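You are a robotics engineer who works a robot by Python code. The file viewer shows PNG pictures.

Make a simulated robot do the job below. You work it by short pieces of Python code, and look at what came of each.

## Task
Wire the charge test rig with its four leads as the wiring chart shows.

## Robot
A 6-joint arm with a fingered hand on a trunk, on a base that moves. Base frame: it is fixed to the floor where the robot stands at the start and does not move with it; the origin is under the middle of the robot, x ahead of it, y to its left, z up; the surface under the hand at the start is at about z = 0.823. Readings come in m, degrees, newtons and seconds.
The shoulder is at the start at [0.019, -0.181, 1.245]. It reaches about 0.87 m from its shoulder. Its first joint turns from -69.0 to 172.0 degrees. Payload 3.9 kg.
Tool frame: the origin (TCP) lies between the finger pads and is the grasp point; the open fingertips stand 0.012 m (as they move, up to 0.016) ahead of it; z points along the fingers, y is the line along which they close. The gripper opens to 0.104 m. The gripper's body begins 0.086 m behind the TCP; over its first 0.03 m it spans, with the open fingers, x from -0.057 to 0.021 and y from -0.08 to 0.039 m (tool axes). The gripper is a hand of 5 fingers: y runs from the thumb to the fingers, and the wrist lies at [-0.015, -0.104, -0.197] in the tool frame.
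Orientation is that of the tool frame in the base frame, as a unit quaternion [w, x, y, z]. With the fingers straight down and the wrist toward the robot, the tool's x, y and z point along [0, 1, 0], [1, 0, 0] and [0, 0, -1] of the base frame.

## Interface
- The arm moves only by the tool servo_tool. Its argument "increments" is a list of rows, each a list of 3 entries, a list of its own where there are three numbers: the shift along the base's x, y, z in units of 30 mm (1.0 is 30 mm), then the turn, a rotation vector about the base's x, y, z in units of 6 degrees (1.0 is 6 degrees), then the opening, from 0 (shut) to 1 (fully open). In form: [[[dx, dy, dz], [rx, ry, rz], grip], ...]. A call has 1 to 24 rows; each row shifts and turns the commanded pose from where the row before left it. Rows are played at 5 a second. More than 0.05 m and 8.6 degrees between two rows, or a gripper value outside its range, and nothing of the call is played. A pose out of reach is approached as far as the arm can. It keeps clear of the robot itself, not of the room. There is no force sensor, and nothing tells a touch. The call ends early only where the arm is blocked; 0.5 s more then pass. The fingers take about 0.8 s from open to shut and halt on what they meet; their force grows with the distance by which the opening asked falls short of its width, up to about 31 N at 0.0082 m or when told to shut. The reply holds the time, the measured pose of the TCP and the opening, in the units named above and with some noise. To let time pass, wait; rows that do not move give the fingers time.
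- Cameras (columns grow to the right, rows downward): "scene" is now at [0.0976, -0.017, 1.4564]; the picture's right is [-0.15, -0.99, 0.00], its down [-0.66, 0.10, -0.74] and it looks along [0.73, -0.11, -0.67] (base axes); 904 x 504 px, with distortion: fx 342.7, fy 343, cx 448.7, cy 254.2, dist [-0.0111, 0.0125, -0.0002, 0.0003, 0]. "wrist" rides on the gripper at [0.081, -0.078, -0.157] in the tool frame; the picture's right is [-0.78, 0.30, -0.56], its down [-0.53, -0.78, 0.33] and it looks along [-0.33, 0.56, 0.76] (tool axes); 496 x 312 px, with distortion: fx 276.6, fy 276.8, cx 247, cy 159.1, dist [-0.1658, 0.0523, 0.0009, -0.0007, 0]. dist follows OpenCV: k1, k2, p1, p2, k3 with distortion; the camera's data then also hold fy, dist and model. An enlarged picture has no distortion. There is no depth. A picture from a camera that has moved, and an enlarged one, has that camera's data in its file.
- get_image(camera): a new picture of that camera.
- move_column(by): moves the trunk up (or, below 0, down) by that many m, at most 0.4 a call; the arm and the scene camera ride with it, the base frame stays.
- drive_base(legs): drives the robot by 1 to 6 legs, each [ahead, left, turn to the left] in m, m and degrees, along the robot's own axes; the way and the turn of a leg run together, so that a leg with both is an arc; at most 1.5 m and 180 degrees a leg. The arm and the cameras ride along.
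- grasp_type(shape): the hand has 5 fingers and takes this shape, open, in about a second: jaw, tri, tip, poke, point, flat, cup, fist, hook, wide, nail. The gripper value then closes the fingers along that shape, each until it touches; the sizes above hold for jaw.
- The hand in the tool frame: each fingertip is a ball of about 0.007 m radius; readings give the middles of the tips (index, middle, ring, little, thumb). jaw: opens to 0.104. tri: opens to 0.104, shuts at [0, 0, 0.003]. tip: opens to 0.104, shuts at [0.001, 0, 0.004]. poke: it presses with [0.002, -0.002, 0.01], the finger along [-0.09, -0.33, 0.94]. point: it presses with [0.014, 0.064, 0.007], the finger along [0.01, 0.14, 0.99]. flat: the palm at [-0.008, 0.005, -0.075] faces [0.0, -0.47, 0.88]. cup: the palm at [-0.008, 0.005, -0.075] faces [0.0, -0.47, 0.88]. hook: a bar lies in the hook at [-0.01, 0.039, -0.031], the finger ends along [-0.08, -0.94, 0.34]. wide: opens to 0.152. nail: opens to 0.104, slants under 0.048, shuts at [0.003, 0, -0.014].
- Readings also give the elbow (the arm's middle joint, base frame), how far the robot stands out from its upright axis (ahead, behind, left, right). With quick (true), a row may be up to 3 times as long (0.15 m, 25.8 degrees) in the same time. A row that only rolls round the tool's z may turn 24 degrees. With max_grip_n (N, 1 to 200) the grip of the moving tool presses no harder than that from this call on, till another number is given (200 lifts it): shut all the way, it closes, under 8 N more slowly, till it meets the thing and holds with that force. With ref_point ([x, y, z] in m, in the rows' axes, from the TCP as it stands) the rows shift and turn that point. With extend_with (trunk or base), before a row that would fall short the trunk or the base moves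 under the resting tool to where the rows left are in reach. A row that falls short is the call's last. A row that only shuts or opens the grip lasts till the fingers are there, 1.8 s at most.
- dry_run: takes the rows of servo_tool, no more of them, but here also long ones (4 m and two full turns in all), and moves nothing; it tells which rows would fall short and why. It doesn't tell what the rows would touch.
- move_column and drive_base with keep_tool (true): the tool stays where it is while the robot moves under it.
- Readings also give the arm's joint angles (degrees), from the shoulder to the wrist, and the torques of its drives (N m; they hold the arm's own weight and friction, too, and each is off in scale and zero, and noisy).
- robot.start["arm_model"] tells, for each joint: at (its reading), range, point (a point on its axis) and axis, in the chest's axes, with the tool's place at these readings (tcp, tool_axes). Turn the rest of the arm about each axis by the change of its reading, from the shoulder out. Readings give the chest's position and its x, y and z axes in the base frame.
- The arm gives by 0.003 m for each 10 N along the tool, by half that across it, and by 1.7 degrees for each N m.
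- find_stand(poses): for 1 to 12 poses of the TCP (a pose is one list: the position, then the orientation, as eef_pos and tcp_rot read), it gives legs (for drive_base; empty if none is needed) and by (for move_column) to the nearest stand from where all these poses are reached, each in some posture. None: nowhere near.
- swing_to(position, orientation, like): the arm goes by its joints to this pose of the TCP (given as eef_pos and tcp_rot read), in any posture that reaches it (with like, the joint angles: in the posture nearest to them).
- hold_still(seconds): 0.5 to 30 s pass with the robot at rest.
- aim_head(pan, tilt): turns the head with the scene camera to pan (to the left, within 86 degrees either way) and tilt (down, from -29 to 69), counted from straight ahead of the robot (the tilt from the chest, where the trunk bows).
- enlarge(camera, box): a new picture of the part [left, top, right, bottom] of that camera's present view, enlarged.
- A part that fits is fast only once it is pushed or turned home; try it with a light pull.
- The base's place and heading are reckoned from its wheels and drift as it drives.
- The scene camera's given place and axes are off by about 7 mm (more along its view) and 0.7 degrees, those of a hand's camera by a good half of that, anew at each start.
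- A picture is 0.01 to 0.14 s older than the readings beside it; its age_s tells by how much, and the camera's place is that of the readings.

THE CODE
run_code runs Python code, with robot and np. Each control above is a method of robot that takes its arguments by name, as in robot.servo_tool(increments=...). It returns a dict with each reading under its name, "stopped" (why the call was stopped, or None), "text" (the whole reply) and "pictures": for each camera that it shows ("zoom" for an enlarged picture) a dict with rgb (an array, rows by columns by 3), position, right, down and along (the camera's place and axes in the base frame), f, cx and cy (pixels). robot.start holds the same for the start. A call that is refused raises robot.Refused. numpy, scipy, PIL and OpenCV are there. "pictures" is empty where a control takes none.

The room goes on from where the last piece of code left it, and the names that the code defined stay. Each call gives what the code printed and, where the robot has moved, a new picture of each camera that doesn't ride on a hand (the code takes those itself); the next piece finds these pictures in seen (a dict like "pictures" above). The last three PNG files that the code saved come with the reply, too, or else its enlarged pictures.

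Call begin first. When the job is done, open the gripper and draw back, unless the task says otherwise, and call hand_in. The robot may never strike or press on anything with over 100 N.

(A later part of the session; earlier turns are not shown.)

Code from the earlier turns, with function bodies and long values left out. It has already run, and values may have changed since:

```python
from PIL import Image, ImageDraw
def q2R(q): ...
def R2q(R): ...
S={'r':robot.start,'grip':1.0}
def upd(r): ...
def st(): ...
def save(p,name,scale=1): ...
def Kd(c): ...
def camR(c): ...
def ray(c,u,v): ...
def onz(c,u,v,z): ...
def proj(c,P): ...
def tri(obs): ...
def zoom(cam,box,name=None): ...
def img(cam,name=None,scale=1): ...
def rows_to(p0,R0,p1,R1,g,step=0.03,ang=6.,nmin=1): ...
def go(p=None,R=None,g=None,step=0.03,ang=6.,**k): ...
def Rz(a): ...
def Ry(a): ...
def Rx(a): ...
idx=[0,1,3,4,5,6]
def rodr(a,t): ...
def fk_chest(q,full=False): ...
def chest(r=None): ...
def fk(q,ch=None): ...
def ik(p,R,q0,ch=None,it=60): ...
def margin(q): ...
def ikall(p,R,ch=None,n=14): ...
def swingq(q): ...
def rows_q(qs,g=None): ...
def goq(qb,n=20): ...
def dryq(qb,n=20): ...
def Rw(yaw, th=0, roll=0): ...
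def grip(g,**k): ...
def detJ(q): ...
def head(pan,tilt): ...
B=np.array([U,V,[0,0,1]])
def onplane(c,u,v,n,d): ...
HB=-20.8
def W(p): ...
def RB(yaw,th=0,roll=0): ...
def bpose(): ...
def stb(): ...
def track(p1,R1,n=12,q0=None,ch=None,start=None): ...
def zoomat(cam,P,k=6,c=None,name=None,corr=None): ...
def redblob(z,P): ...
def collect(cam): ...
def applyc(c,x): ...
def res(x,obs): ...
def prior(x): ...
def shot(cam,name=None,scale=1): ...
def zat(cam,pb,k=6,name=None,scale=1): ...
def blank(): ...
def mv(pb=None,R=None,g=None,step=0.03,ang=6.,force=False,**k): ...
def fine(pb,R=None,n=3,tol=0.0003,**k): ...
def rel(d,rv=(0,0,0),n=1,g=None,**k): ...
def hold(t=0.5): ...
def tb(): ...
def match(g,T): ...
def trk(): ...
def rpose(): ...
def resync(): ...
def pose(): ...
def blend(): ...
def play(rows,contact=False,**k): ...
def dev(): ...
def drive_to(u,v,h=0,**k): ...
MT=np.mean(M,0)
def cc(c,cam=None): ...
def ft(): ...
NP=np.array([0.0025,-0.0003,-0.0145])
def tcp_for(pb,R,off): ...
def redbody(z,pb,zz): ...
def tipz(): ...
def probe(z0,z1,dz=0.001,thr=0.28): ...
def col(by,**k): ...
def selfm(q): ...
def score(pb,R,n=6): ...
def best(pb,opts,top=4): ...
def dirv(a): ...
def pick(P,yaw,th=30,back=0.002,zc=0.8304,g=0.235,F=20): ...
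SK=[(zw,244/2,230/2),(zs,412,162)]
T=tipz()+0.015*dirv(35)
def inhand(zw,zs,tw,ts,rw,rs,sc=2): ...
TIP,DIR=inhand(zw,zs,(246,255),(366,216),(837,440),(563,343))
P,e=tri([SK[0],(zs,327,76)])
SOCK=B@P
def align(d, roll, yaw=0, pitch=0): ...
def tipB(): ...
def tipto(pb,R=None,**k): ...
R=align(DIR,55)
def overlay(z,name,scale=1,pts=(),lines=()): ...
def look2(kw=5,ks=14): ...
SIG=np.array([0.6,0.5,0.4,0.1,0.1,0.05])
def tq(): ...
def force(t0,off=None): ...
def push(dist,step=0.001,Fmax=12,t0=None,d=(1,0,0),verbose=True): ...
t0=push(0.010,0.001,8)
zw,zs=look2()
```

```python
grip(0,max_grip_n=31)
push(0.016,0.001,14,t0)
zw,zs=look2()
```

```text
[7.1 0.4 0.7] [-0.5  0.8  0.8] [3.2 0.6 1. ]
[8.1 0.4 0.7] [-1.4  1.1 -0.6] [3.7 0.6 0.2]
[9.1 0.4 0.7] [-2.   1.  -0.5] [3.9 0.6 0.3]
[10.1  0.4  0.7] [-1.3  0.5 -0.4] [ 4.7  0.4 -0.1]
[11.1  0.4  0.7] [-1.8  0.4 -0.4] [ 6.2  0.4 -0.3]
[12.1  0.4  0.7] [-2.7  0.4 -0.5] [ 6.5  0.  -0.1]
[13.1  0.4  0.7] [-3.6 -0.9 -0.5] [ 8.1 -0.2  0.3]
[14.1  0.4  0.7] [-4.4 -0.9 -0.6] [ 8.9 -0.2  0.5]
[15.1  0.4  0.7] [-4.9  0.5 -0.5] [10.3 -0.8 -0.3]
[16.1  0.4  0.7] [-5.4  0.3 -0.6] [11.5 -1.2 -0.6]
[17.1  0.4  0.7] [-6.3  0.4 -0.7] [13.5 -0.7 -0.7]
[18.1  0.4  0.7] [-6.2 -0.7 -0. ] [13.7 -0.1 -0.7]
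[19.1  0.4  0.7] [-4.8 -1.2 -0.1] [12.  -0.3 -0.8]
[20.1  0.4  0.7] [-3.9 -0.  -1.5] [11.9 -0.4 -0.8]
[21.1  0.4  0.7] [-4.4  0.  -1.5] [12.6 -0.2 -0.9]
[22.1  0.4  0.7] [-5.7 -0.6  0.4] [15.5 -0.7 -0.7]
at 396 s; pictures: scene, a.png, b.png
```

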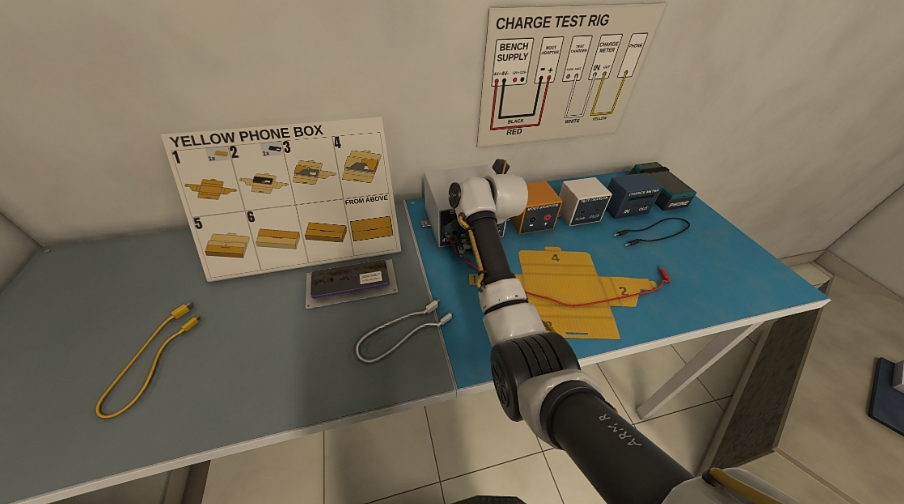

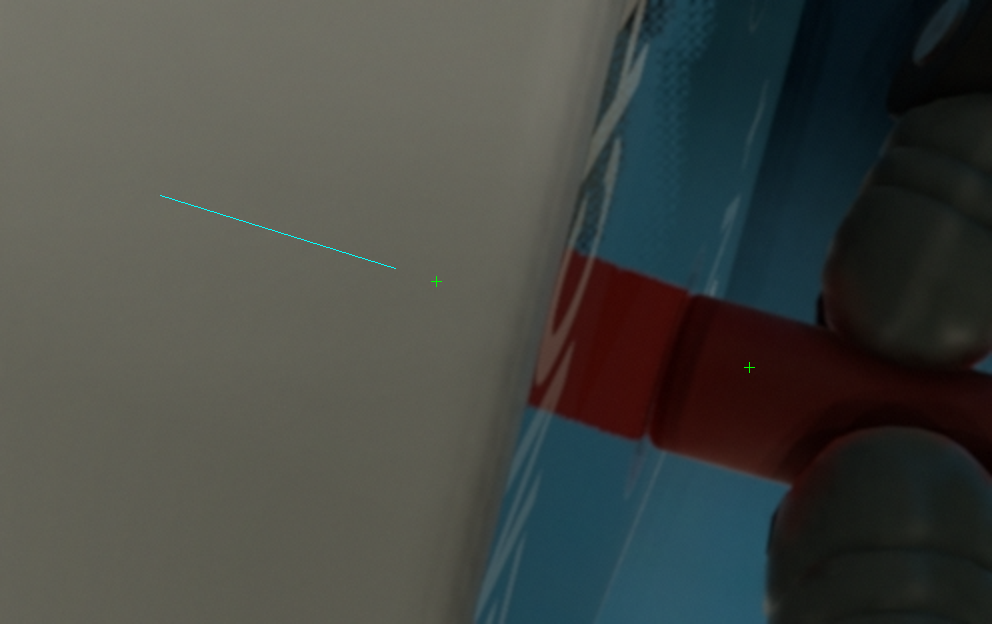

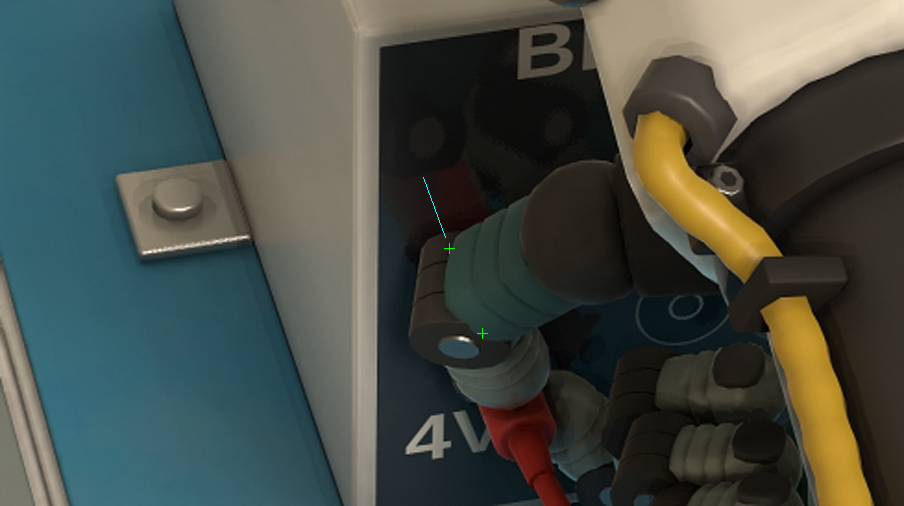

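```python
push(0.001,0.001,25,t0)
def ease(t0,Fpull=2.5,maxd=0.014):
    for i in range(int(maxd/0.001)):
        rel([-0.001,0,0],contact=True);F=force(t0);print(np.round((tipB()-SOCK)*1000,1),dev(),np.round(F,1))
        if F[0]<-Fpull and dev()[0]>0.3: break
ease(t0,4,0.009)
zw,zs=look2()
```

```text
[23.1  0.4  0.7] [-6.4 -0.6  0.5] [17.7 -0.7 -0.7]
[22.1  0.4  0.7] [-5.3 -0.7  0.5] [15.1 -1.7 -0.4]
[21.1  0.4  0.7] [-4.5 -0.6  0.5] [12.  -0.5  0.6]
[20.1  0.4  0.7] [-3.6 -0.7  0.7] [ 8.2 -0.5  0.2]
[19.1  0.4  0.7] [-2.6 -0.7  0.7] [ 8.1 -0.2 -0.2]
[18.1  0.4  0.7] [-1.6 -0.6  0.7] [ 5.6 -0.1 -0.3]
[17.1  0.4  0.7] [-1.6 -0.8 -0.1] [2.  0.5 2.1]
[16.1  0.4  0.7] [-1.5 -0.9  1.8] [-2.9  0.4  1.8]
[15.1  0.4  0.7] [-0.5 -0.7  2. ] [-7.4  0.7  3.1]
[14.1  0.4  0.7] [ 0.5 -0.7  2. ] [-6.3  0.5  2.1]
at 401 s; pictures: scene, a.png, b.png
```

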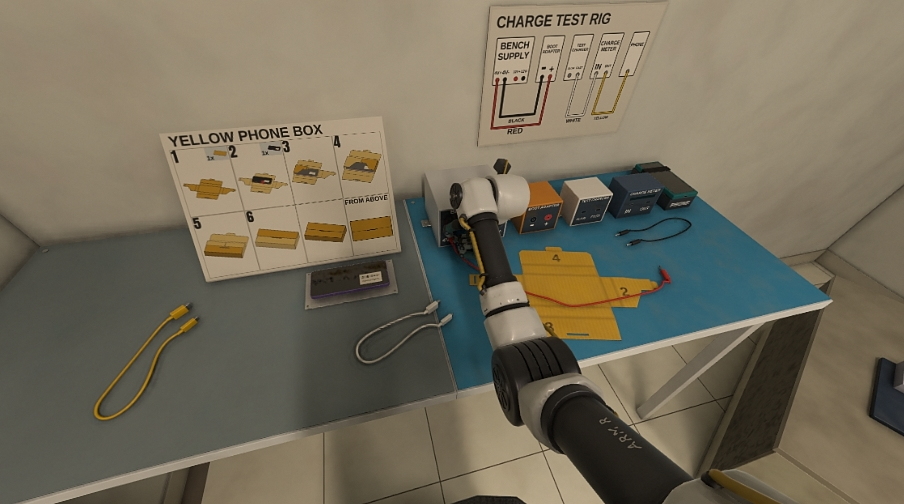

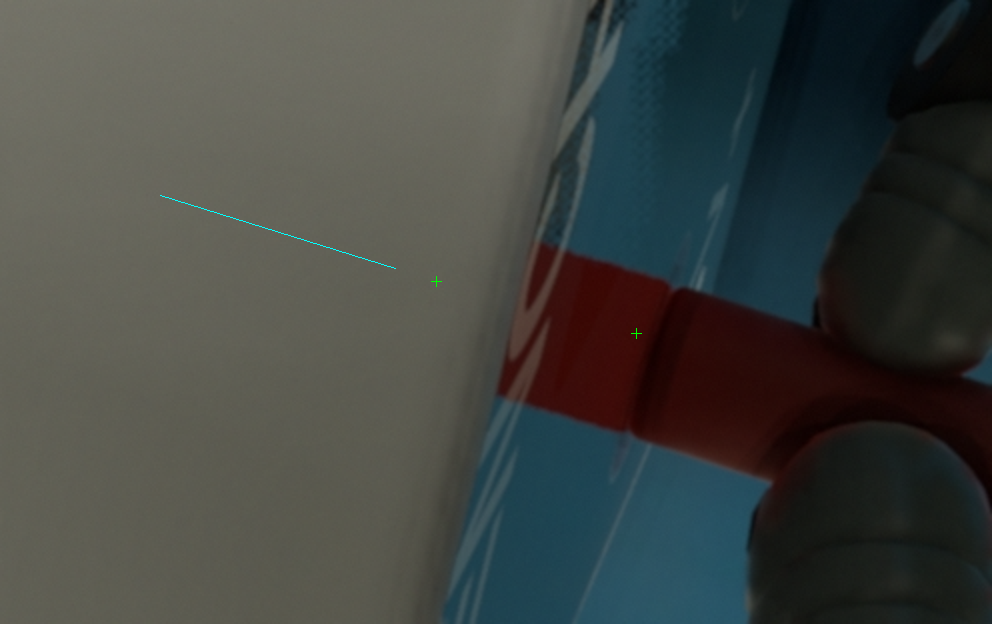

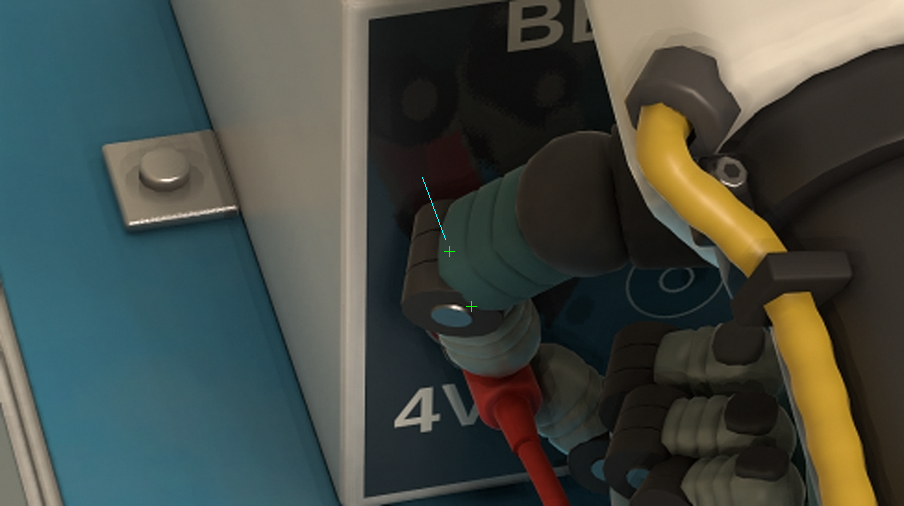

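```python
rel([0.0035,0,0],contact=True)
def release(roll,g=0.27,out=0.035):
    grip(g,max_grip_n=200);hold()
    e=np.array([-0.15,-np.sin(np.radians(roll)),np.cos(np.radians(roll))])
    rel(e*out,n=5,contact=True);rel([-0.03,-0.01,0.04],n=3)
release(55)
mv([0.70,-0.03,0.95],RB(20,40,45));stb()
zs=zat('scene',SOCK-[0.04,0.02,0.01],6,'b.png')
```

```text
t 408.8 tcpB [ 0.7001 -0.03    0.9499] w 0.0285 J [ 31.9  29.7 100.2  40.5 -97.1 106.2] baseB [0.1194 0.2873] 0.1 chestz 1.2072
at 409 s; pictures: scene, b.png
```

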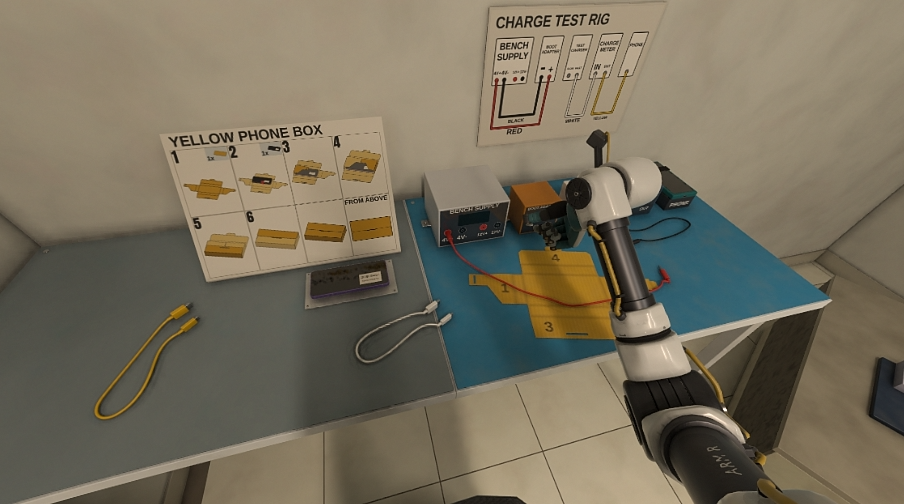

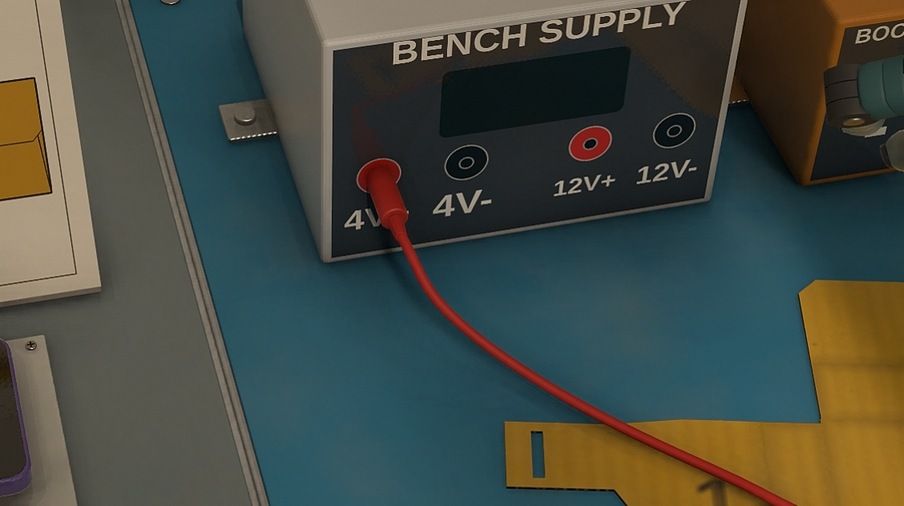

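```python
drive_to(0.12,-0.06,0)
head(-15,45)
R=RB(90,25,0)
upd(robot.grasp_type(shape='tip'));grip(0.25)
mv([0.71,-0.42,0.91],R);stb()
zw=zat('wrist',[0.74,-0.35,0.829],2,'a.png',2);zs=zat('scene',[0.70,-0.33,0.829],5,'b.png')
```

```text
t 411.9 tcpB [ 0.7001 -0.03    0.9499] w 0.0285 J [ 31.9  29.8 100.2  40.5 -97.1 106.2] baseB [ 0.1222 -0.0544] -0.1 chestz 1.2085
t 419.4 tcpB [ 0.7101 -0.4203  0.9097] w 0.0254 J [ 35.8  34.1  83.6  55.  -79.5   8. ] baseB [ 0.1222 -0.0544] -0.1 chestz 1.2086
at 419 s; pictures: scene, a.png, b.png
```

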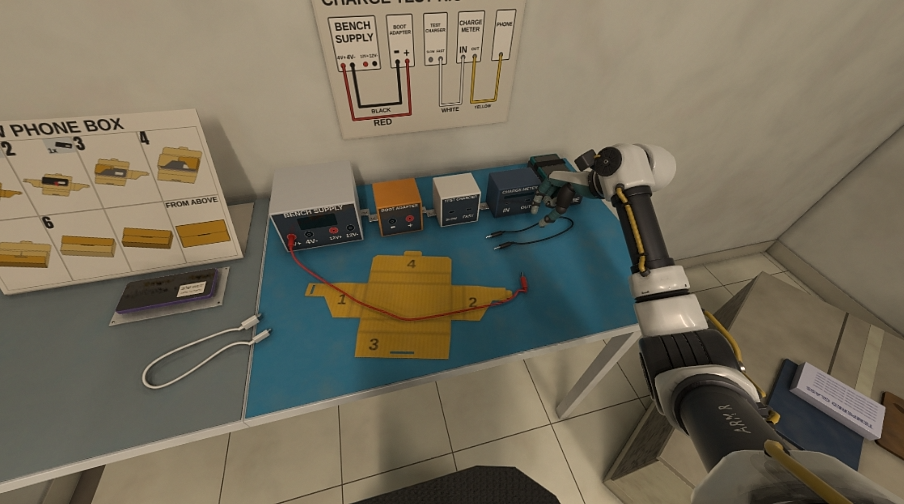

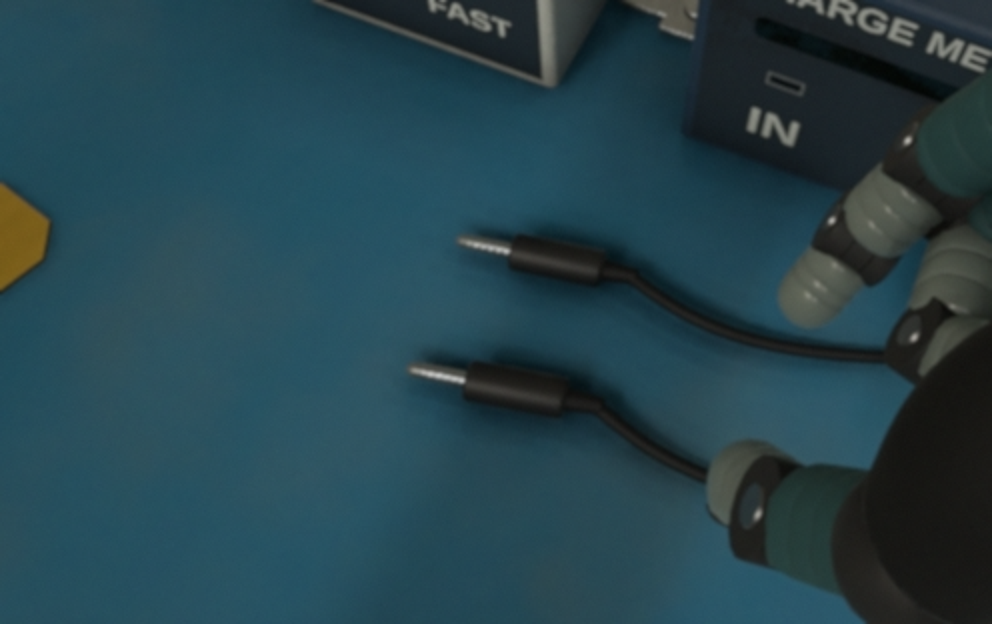

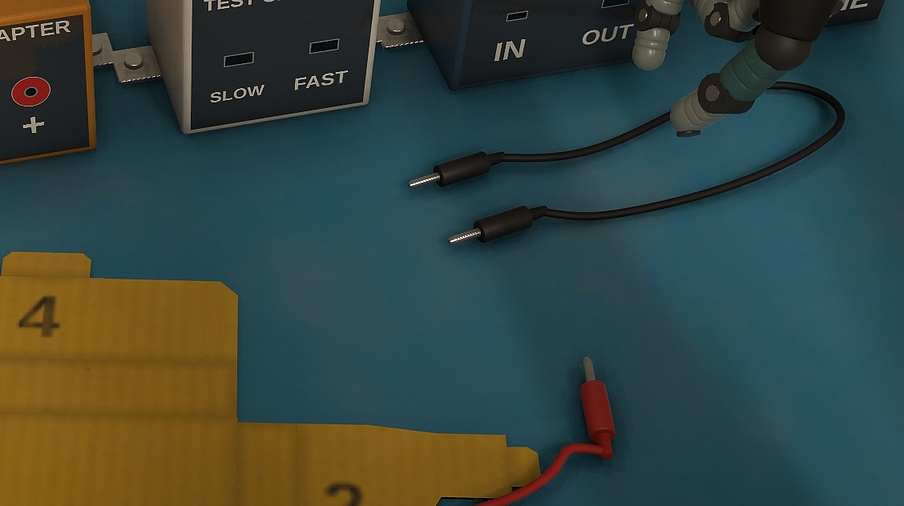

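```python
def seg(z,a,b,zz,sc=1):
    A=B@onz(z,a[0]/sc,a[1]/sc,zz);C=B@onz(z,b[0]/sc,b[1]/sc,zz);return A,C,np.degrees(np.arctan2(*(A-C)[[1,0]]))
b1=B@onz(zw,558/2,260/2,0.829);b2=B@onz(zw,516/2,390/2,0.829);print(b1,b2,seg(zw,(458,240),(604,268),0.829,2),seg(zw,(409,369),(566,398),0.829,2))
print('scene',B@onz(zs,462,169,0.829),B@onz(zs,504,223,0.829),'r2',B@onz(zs,597,408,0.829),B@onz(zs,587,359,0.829))
print('faces',B@onz(zw,552/2,87/2,0.823),B@onz(zw,687/2,134/2,0.823),B@onz(zs,368,104,0.823),B@onz(zs,185,133,0.823),B@onz(zs,455,89,0.823),B@onz(zs,95,149,0.823))
P,e=tri([(zw,785/2,83/2),(zs,516,15)]);print('IN',B@P,e)
print('ad+',B@onz(zs,31,92,0.868),'FAST',B@onz(zs,324,46,0.868))
```

```text
[ 0.7545 -0.3524  0.829 ] [ 0.7155 -0.3583  0.829 ] (array([ 0.7497, -0.3245,  0.829 ]), array([ 0.7571, -0.3653,  0.829 ]), np.float64(100.32717219675982)) (array([ 0.7109, -0.3307,  0.829 ]), array([ 0.7181, -0.3711,  0.829 ]), np.float64(100.0499115854543))
scene [ 0.7508 -0.3533  0.829 ] [ 0.713  -0.3604  0.829 ] r2 [ 0.603  -0.3608  0.829 ] [ 0.6287 -0.3669  0.829 ]
faces [ 0.8135 -0.3236  0.823 ] [ 0.8144 -0.3697  0.823 ] [ 0.8104 -0.3256  0.823 ] [ 0.811  -0.2318  0.823 ] [ 0.811  -0.3719  0.823 ] [ 0.81   -0.1868  0.823 ]
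IN [ 0.8097 -0.3963  0.8689] [0.0011127289119136697, 0.0011127289119134062]
ad+ [ 0.8081 -0.158   0.868 ] FAST [ 0.8084 -0.2991  0.868 ]
at 419 s; pictures: none, as the robot has not moved
```

```python
R=RB(100,10,0);yb=B@R[:,1];TP=np.array([0,0,0.0037])
G=np.array([0.7535,-0.353,0.8325])
mv(tcp_for(G+[0,0,0.04],R,TP),R);mv(tcp_for(G,R,TP),R,step=0.008)
a=zat('wrist',G,3)
rel(-yb*0.036,n=9,contact=True)
for g in np.linspace(0.25,0.55,7)[1:]:
    rel(-yb*0.0026,g=float(g),contact=True)
hold();print(ft(),dev())
rel([0,0,0.055],n=4)
upd(robot.grasp_type(shape='nail'));grip(0.235)
R=RB(100,30,0)
mv(tcp_for([0.73,-0.39,0.88],R,NP),R)
zw=zat('wrist',[0.71,-0.355,0.829],2,'a.png',2)
```

```text
(0.0559, [0.0001, 0.036, 0.0039], [-0.0006, -0.036, 0.0031]) [-0.3  1.4  0.9]
at 435 s; pictures: scene, a.png
```

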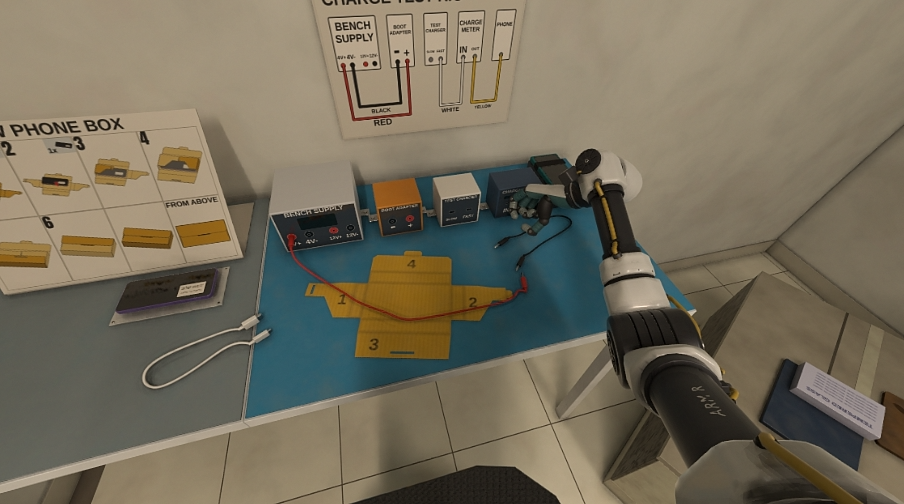

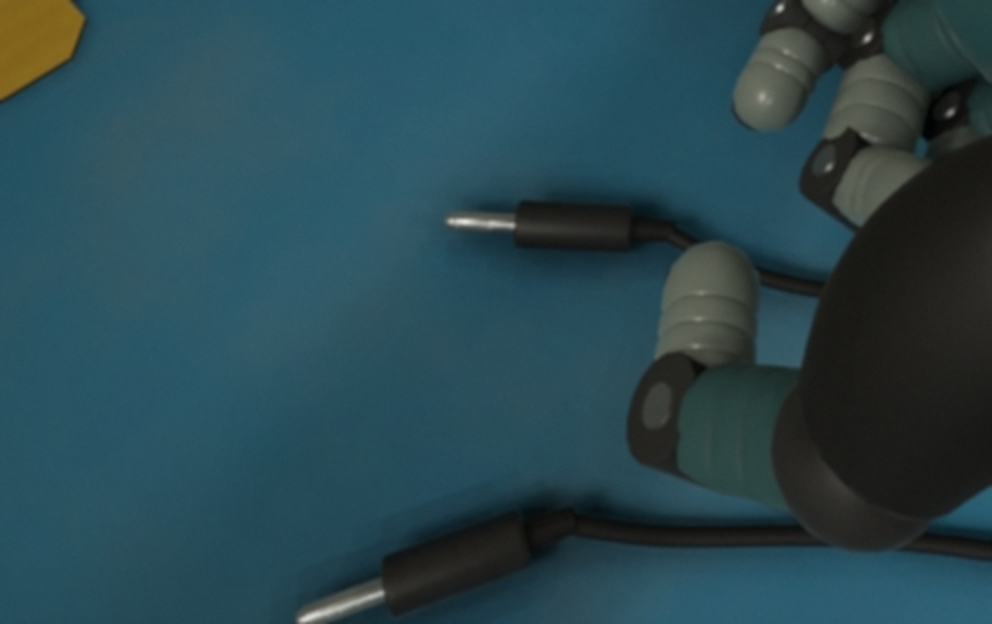

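```python
b1=B@onz(zw,573/2,225/2,0.829);A,C,yaw=seg(zw,(446,221),(632,227),0.829,2);print(b1,A,C,yaw,seg(zw,(298,617),(526,536),0.829,2))
R=RB(yaw,30,0);print(score(tcp_for([b1[0],b1[1],0.83],R,NP),R))
# hand corners against the device fronts
for n,o in dict(knuckle=[0.02,0.05,-0.05],little=[-0.055,0.045,-0.06],back=[-0.058,0.04,-0.11],cam=[0.081,-0.078,-0.157]).items(): print(n,tcp_for([b1[0],b1[1],0.83],R,NP)+B@R@np.array(o))
```

```text
[ 0.7273 -0.3573  0.829 ] [ 0.7143 -0.3323  0.829 ] [ 0.7335 -0.3692  0.829 ] 117.45945059295747 (array([ 0.6398, -0.3532,  0.829 ]), array([ 0.6696, -0.3821,  0.829 ]), np.float64(135.91723981471998))
(np.float64(8.55998625320323), array([ 56.2851,  21.9168,   0.    ,  36.46  ,  58.4859, -82.7925, -37.2084]))
knuckle [ 0.7732 -0.3364  0.8695]
little [ 0.801  -0.4008  0.8407]
back [ 0.8093 -0.4276  0.8825]
cam [ 0.6599 -0.3961  0.9927]
at 435 s; pictures: none, as the robot has not moved
```

```python
pick(b1-0.002*dirv(117),106,back=0,g=0.25)
```

```text
[0.8344, 0.3, 0.0, 0.08, 0.01]
   [0.8334, -0.9, 0.3, 0.17, -0.04]
   [0.8324, 0.2, 0.1, 0.12, -0.11]
   [0.8314, 0.2, -0.5, -0.01, -0.1]
   [0.8304, 0.8, -0.4, -0.02, -0.02]
(0.0102, [0.004, 0.0064, -0.0124], [0.0021, -0.0184, -0.0155])
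(0.0016, [0.007, 0.0064, -0.0117], [0.0021, -0.0141, -0.0135])
at 444 s; pictures: scene, a.png
```

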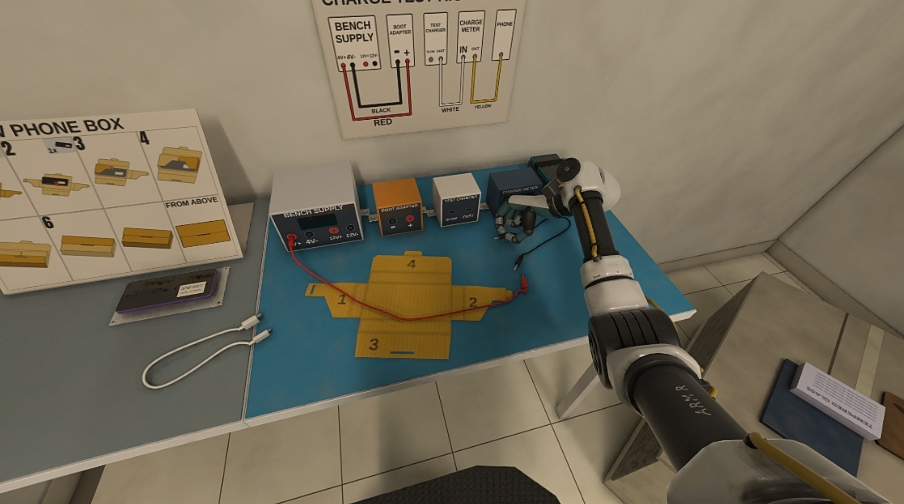

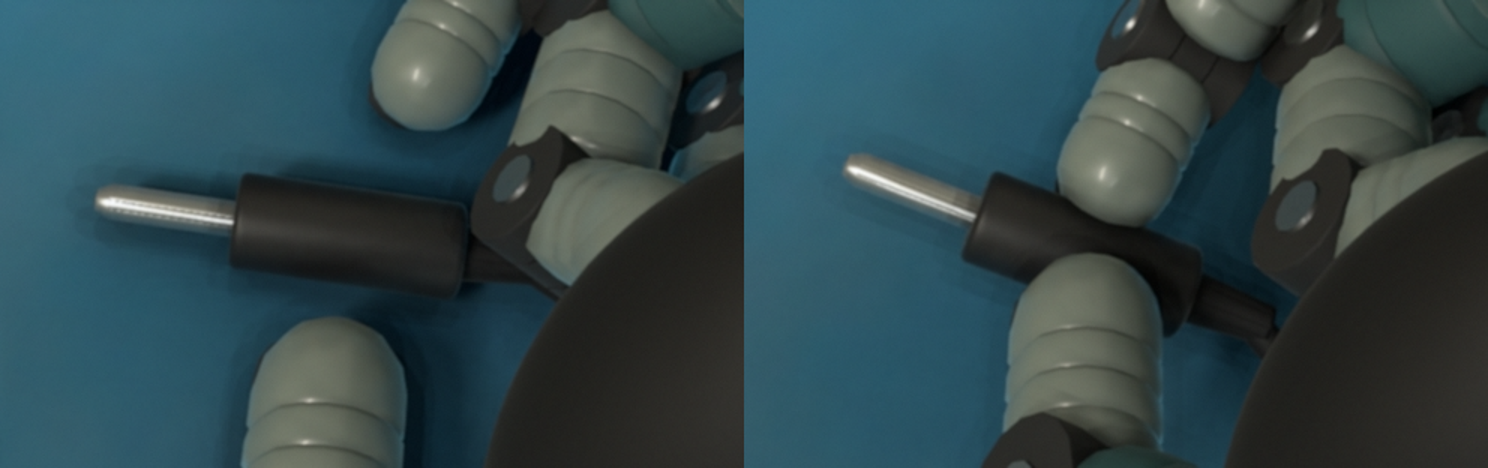

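```python
R=RB(70,30,15);mv(tcp_for([0.70,-0.29,0.885],R,NP),R,step=0.012,ang=3)
R=RB(35,30,55);mv(tcp_for([0.72,-0.20,0.885],R,NP),R,step=0.012,ang=3)
drive_to(0.12,0.06,0,keep_tool=True)
head(-15,42)
R=RB(0,30,55);mv(tcp_for([0.735,-0.12,0.868],R,NP),R,step=0.012,ang=3);hold()
SOCK=np.array([0.808,-0.118,0.868])
zw0=zat('wrist',SOCK,4)
R=RB(35,30,70);mv(tcp_for([0.745,-0.135,0.872],R,NP),R,step=0.012,ang=3);hold();stb()
T=tipz()+0.015*dirv(35)
zw=zat('wrist',T,5,'a.png',2);zs=zat('scene',T,14,'b.png');save(zw0,'c.png',2)
```

```text
t 454.2 tcpB [ 0.7181 -0.188   0.8769] w 0.0023 J [  45.    16.8   71.5   39.5 -102.5   79.1] baseB [0.1197 0.0581] -0.1 chestz 1.2067
t 462.2 tcpB [ 0.7424 -0.1212  0.8668] w 0.0023 J [ 54.2  11.2  50.9  44.3 -99.7  80.7] baseB [0.1197 0.0578] -0.1 chestz 1.2071
at 462 s; pictures: scene, a.png, b.png, c.png
```

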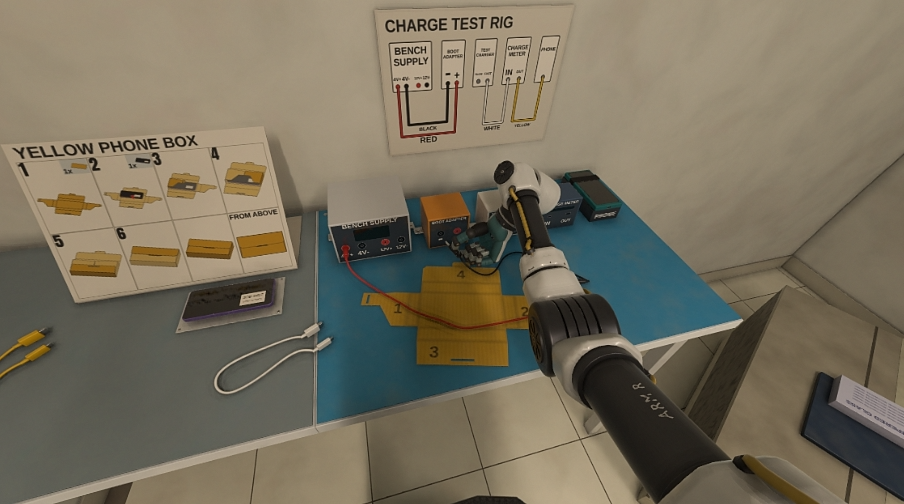

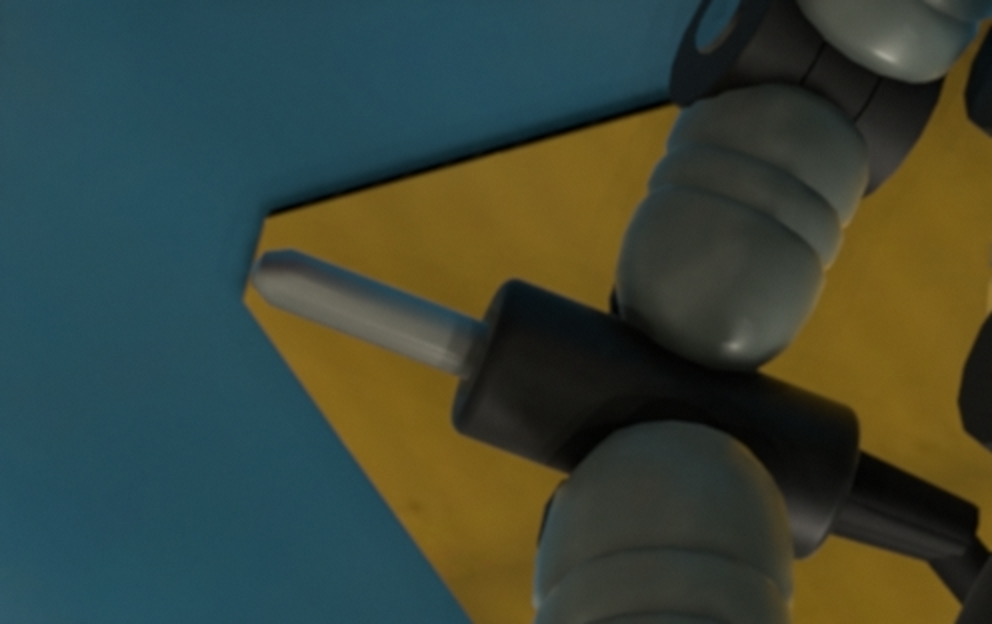

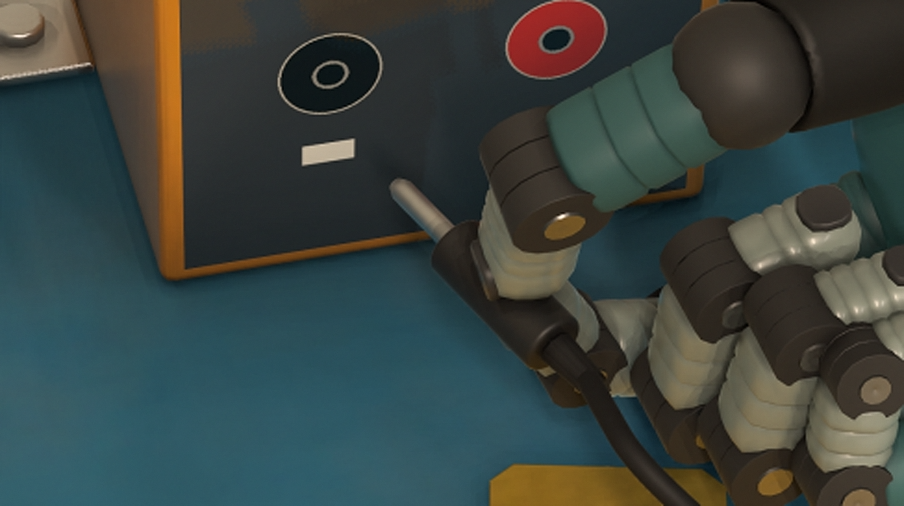

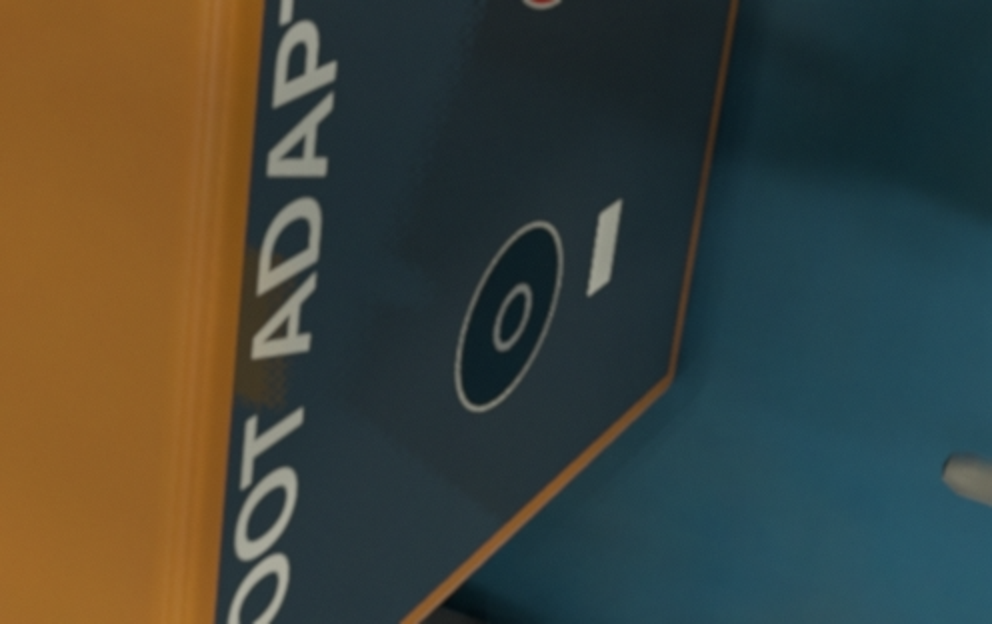

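```python
def triw(a,b):
    o1,d1=ray(*a);o2,d2=ray(*b)
    s=np.linalg.lstsq(np.c_[d1,-d2],o2-o1,rcond=None)[0];P=o1+s[0]*d1;return P,B@(o2+s[1]*d2-P)
def inhand(zw,zs,tw,ts,rw,rs,sc=2):
    p,R=pose()
    A,e1=triw((zw,tw[0]/sc,tw[1]/sc),(zs,*ts));C,e2=triw((zw,rw[0]/sc,rw[1]/sc),(zs,*rs))
    t=R.T@(A-p);d=R.T@(A-C);L=np.linalg.norm(d);d/=L
    print('tip tool',t,'dir',d,'len',round(L,4),'err',np.round(e1*1000,1),np.round(e2*1000,1),'th',round(np.degrees(np.arctan2(d[2],d[0])),1),'yaw',round(np.degrees(np.arcsin(d[1])),1))
    return t,d
inhand(zw,zs,(255,271),(396,185),(968,533),(585,375))
TIP,DIR=inhand(zw,zs,(255,271),(396,185),(843,486),(557,347))
P,e=triw((zw0,512/2,317/2),(zs,330,74));SOCK=B@P;print(SOCK,e)
R=align(DIR,55);print('cam ahead of pinch',B@R@(MT[:3]-NP))
tipto(SOCK-[0.025,0,0],R,step=0.01,ang=3);tipto(SOCK-[0.005,0,0],R,step=0.005);hold();stb()
zw,zs=look2()
```

```text
tip tool [ 0.0308 -0.0048 -0.0019] dir [ 0.946  -0.0496  0.3204] len 0.0512 err [-1.1 -1.2 -0.8] [0.3 0.5 0.2] th 18.7 yaw -2.8
tip tool [ 0.0308 -0.0048 -0.0019] dir [ 0.9495 -0.0565  0.3087] len 0.0422 err [-1.1 -1.2 -0.8] [-0.7 -1.  -0.4] th 18.0 yaw -3.2
[ 0.8081 -0.1171  0.8687] [-0.0003 -0.0002 -0.0002]
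cam ahead of pinch [ 0.0342 -0.0879  0.1535]
t 466.6 tcpB [ 0.7745 -0.1099  0.8597] w 0.0027 J [ 49.5   1.6  63.4  17.2 -96.7 108.1] baseB [0.1197 0.0578] -0.1 chestz 1.2073
at 467 s; pictures: scene, a.png, b.png
```

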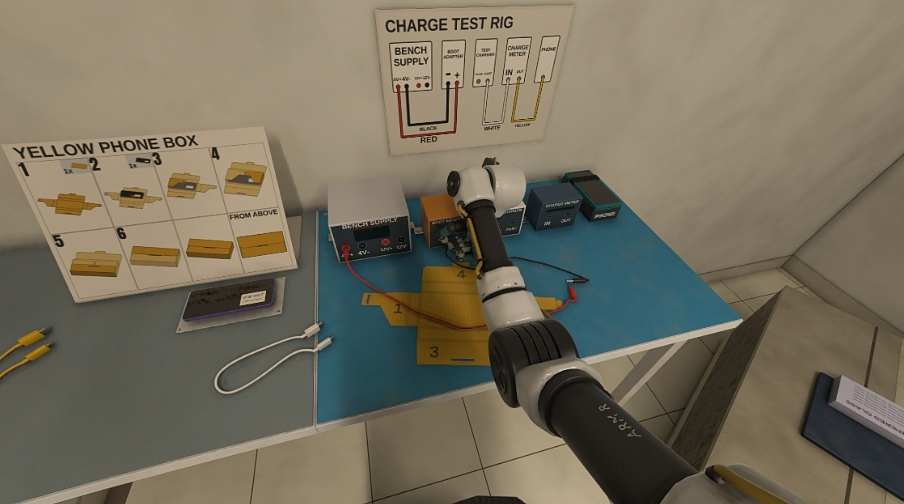

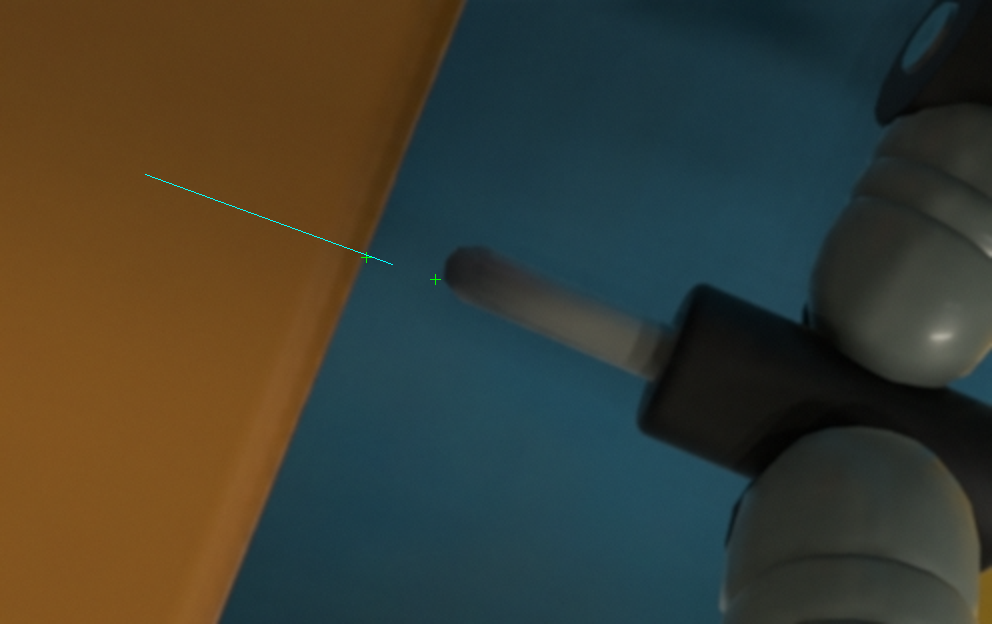

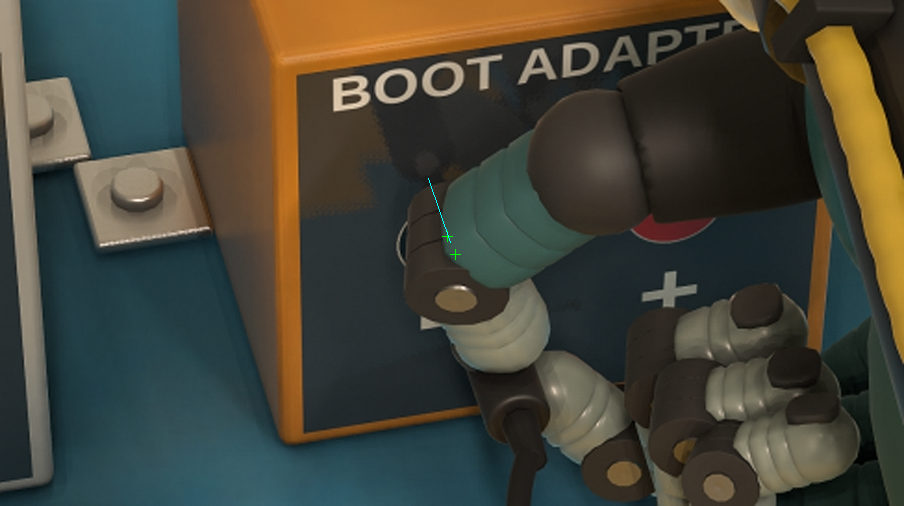

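```python
grip(0,max_grip_n=31)
tipto(SOCK+[-0.03,0,0.02],step=0.01)
drive_to(0.14,0.15,0,keep_tool=True)
head(-22,42)
R=align(DIR,85);print(score(tcp_for(SOCK+[0.02,0,0],R,TIP),R))
tipto(SOCK+[-0.03,0,0.02],R,step=0.01,ang=3);hold();stb()
zw=zat('wrist',tipB()-[0.015,0,0],5,'a.png',2);zs=zat('scene',tipB()-[0.015,0.02,0],8,'b.png')
```

```text
t 471.3 tcpB [ 0.7492 -0.1097  0.8798] w 0.001 J [  42.9   14.4   77.6   29.3 -105.1  108.1] baseB [0.1378 0.1497] 0.0 chestz 1.2066
(-99, array([ 70.1415,  19.2255,   0.    ,  13.5191,  54.6441, -85.9925,  84.2897]))
t 475.6 tcpB [ 0.7499 -0.1064  0.8847] w 0.0003 J [ 43.5  24.8  64.6  66.6 -96.7 108.5] baseB [0.1378 0.1496] 0.0 chestz 1.2066
at 476 s; pictures: scene, a.png, b.png
```

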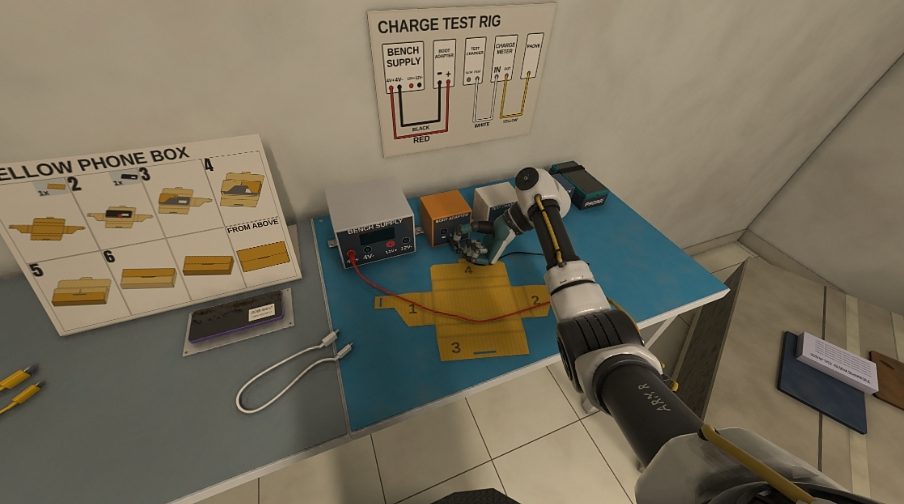

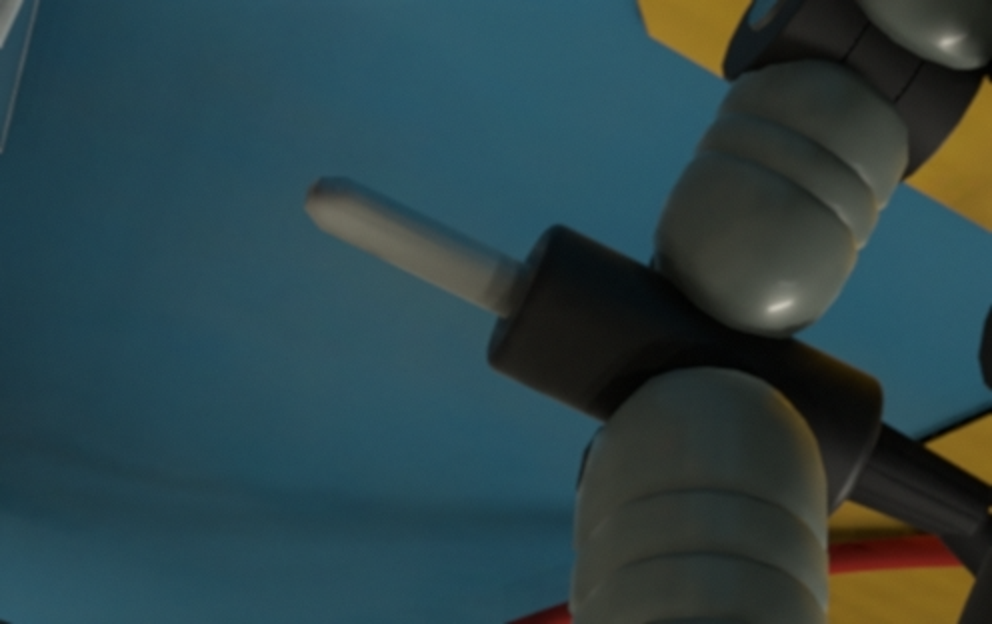

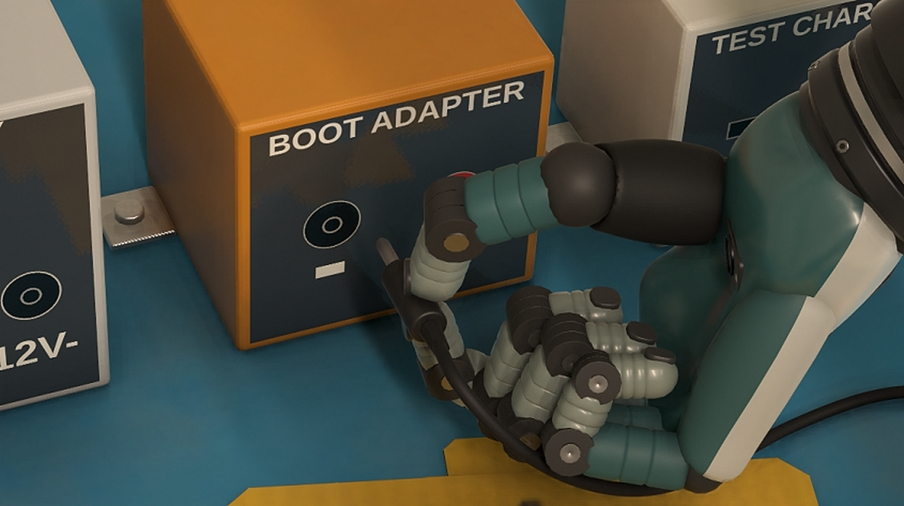

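```python
print(ft());hold(3);print(ft())
grip(0,max_grip_n=20)
col(-0.06,keep_tool=True);print(S['r']['chest position'],S['r']['stands out'],B@S['r']['elbow'])
R=align(DIR,72);print(score(tcp_for(SOCK+[0.02,0,0],R,TIP),R))
tipto(SOCK+[-0.02,0,0.002],R,step=0.01,ang=3);hold();stb();print(ft())
zw=zat('wrist',tipB()-[0.015,0,0],5,'a.png',2);zs=zat('scene',tipB()-[0.008,0.0,0],14,'b.png')
```

```text
(0.0003, [0.0038, 0.0055, -0.0118], [0.0036, -0.0129, -0.0149])
(0.0003, [0.0038, 0.0055, -0.0118], [0.0036, -0.0129, -0.0149])
t 481.0 tcpB [ 0.7493 -0.106   0.8849] w 0.0 J [  44.9   28.5   77.4   72.  -101.2  119. ] baseB [0.1378 0.1496] 0.0 chestz 1.15
[0.1841, 0.0895, 1.15] [0.62, 0.32, 0.284, 0.481] [ 0.3856 -0.1872  0.9376]
(12.628326020344517, array([  56.8261,   19.2071,    0.    ,   59.8512,   47.857 , -101.106 ,  107.2834]))
t 483.0 tcpB [ 0.7592 -0.1073  0.8643] w 0.0 J [  47.    22.8   77.7   54.4 -105.1  115.7] baseB [0.1378 0.1496] 0.0 chestz 1.1499
(0.0, [0.0039, 0.0038, -0.012], [0.0015, -0.013, -0.0147])
at 483 s; pictures: scene, a.png, b.png
```

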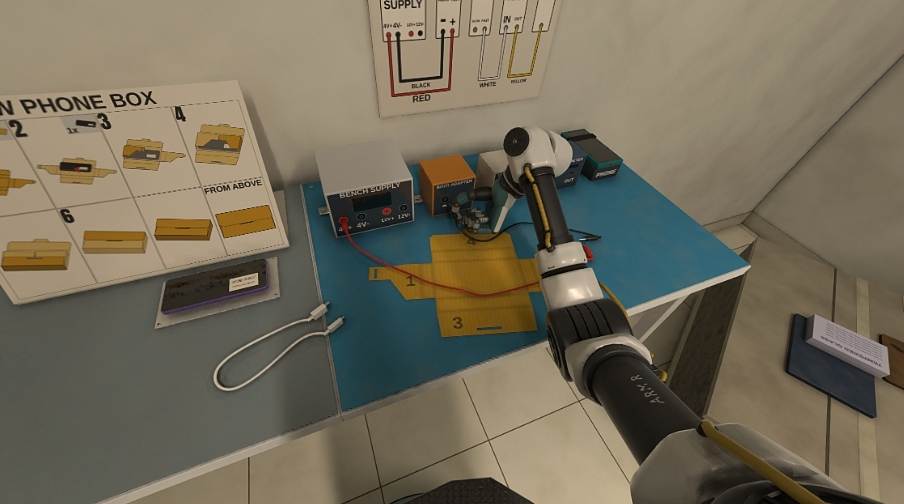

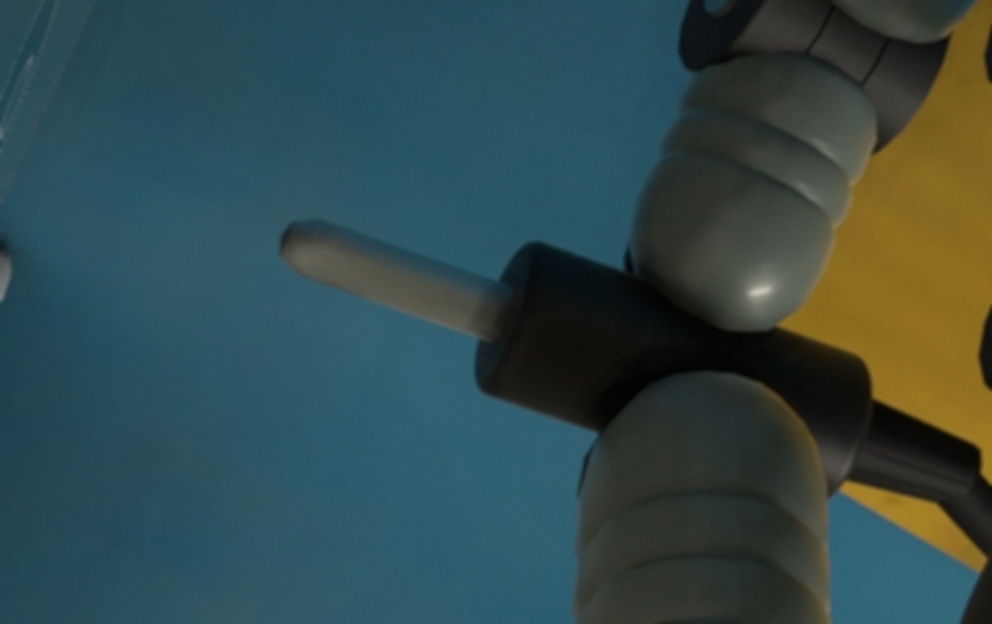

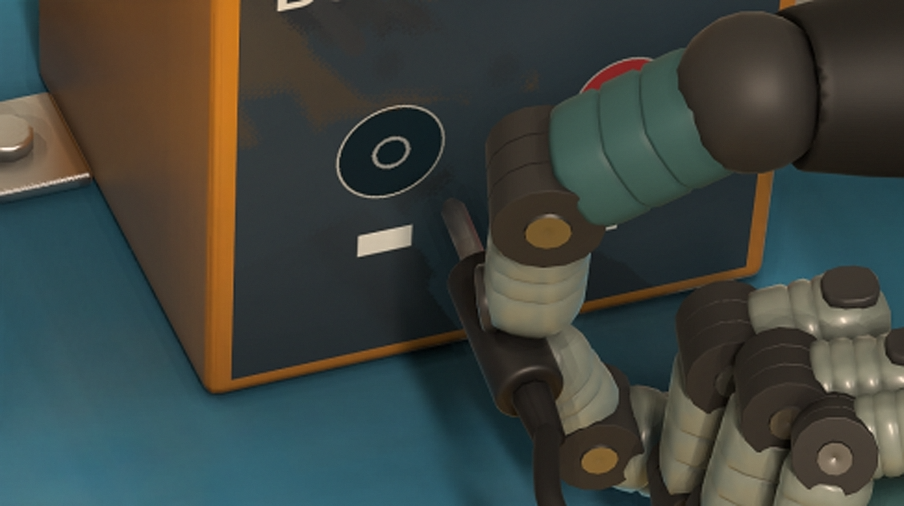

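```python
TIP,DIR=inhand(zw,zs,(283,246),(451,206),(855,437),(532,392))
print(tipB(),B@pose()[1]@DIR, 'sock',B@onz(zs,391,152,0.8685),SOCK)
R=align(DIR,72)
for n,o in dict(knuckle=[0.024,0.035,-0.08],thumbbase=[0.02,-0.04,-0.08],cam=[0.081,-0.078,-0.157],wrist=[-0.015,-0.104,-0.197]).items(): print(n,tcp_for(SOCK+[0.016,0,0],R,TIP)+B@R@np.array(o))
```

```text
tip tool [ 0.0315 -0.0073 -0.0043] dir [ 0.965  -0.1166  0.2349] len 0.0419 err [-0.8 -0.5 -0.6] [-0. -0. -0.] th 13.7 yaw -6.7
[ 0.7882 -0.1187  0.8739] [ 0.9955 -0.0533  0.0784] sock [ 0.8081 -0.1173  0.8685] [ 0.8081 -0.1171  0.8687]
knuckle [ 0.7941 -0.1974  0.8538]
thumbbase [ 0.799  -0.1733  0.9247]
cam [ 0.8442 -0.248   0.9837]
wrist [ 0.7452 -0.2517  1.0246]
at 483 s; pictures: none, as the robot has not moved
```

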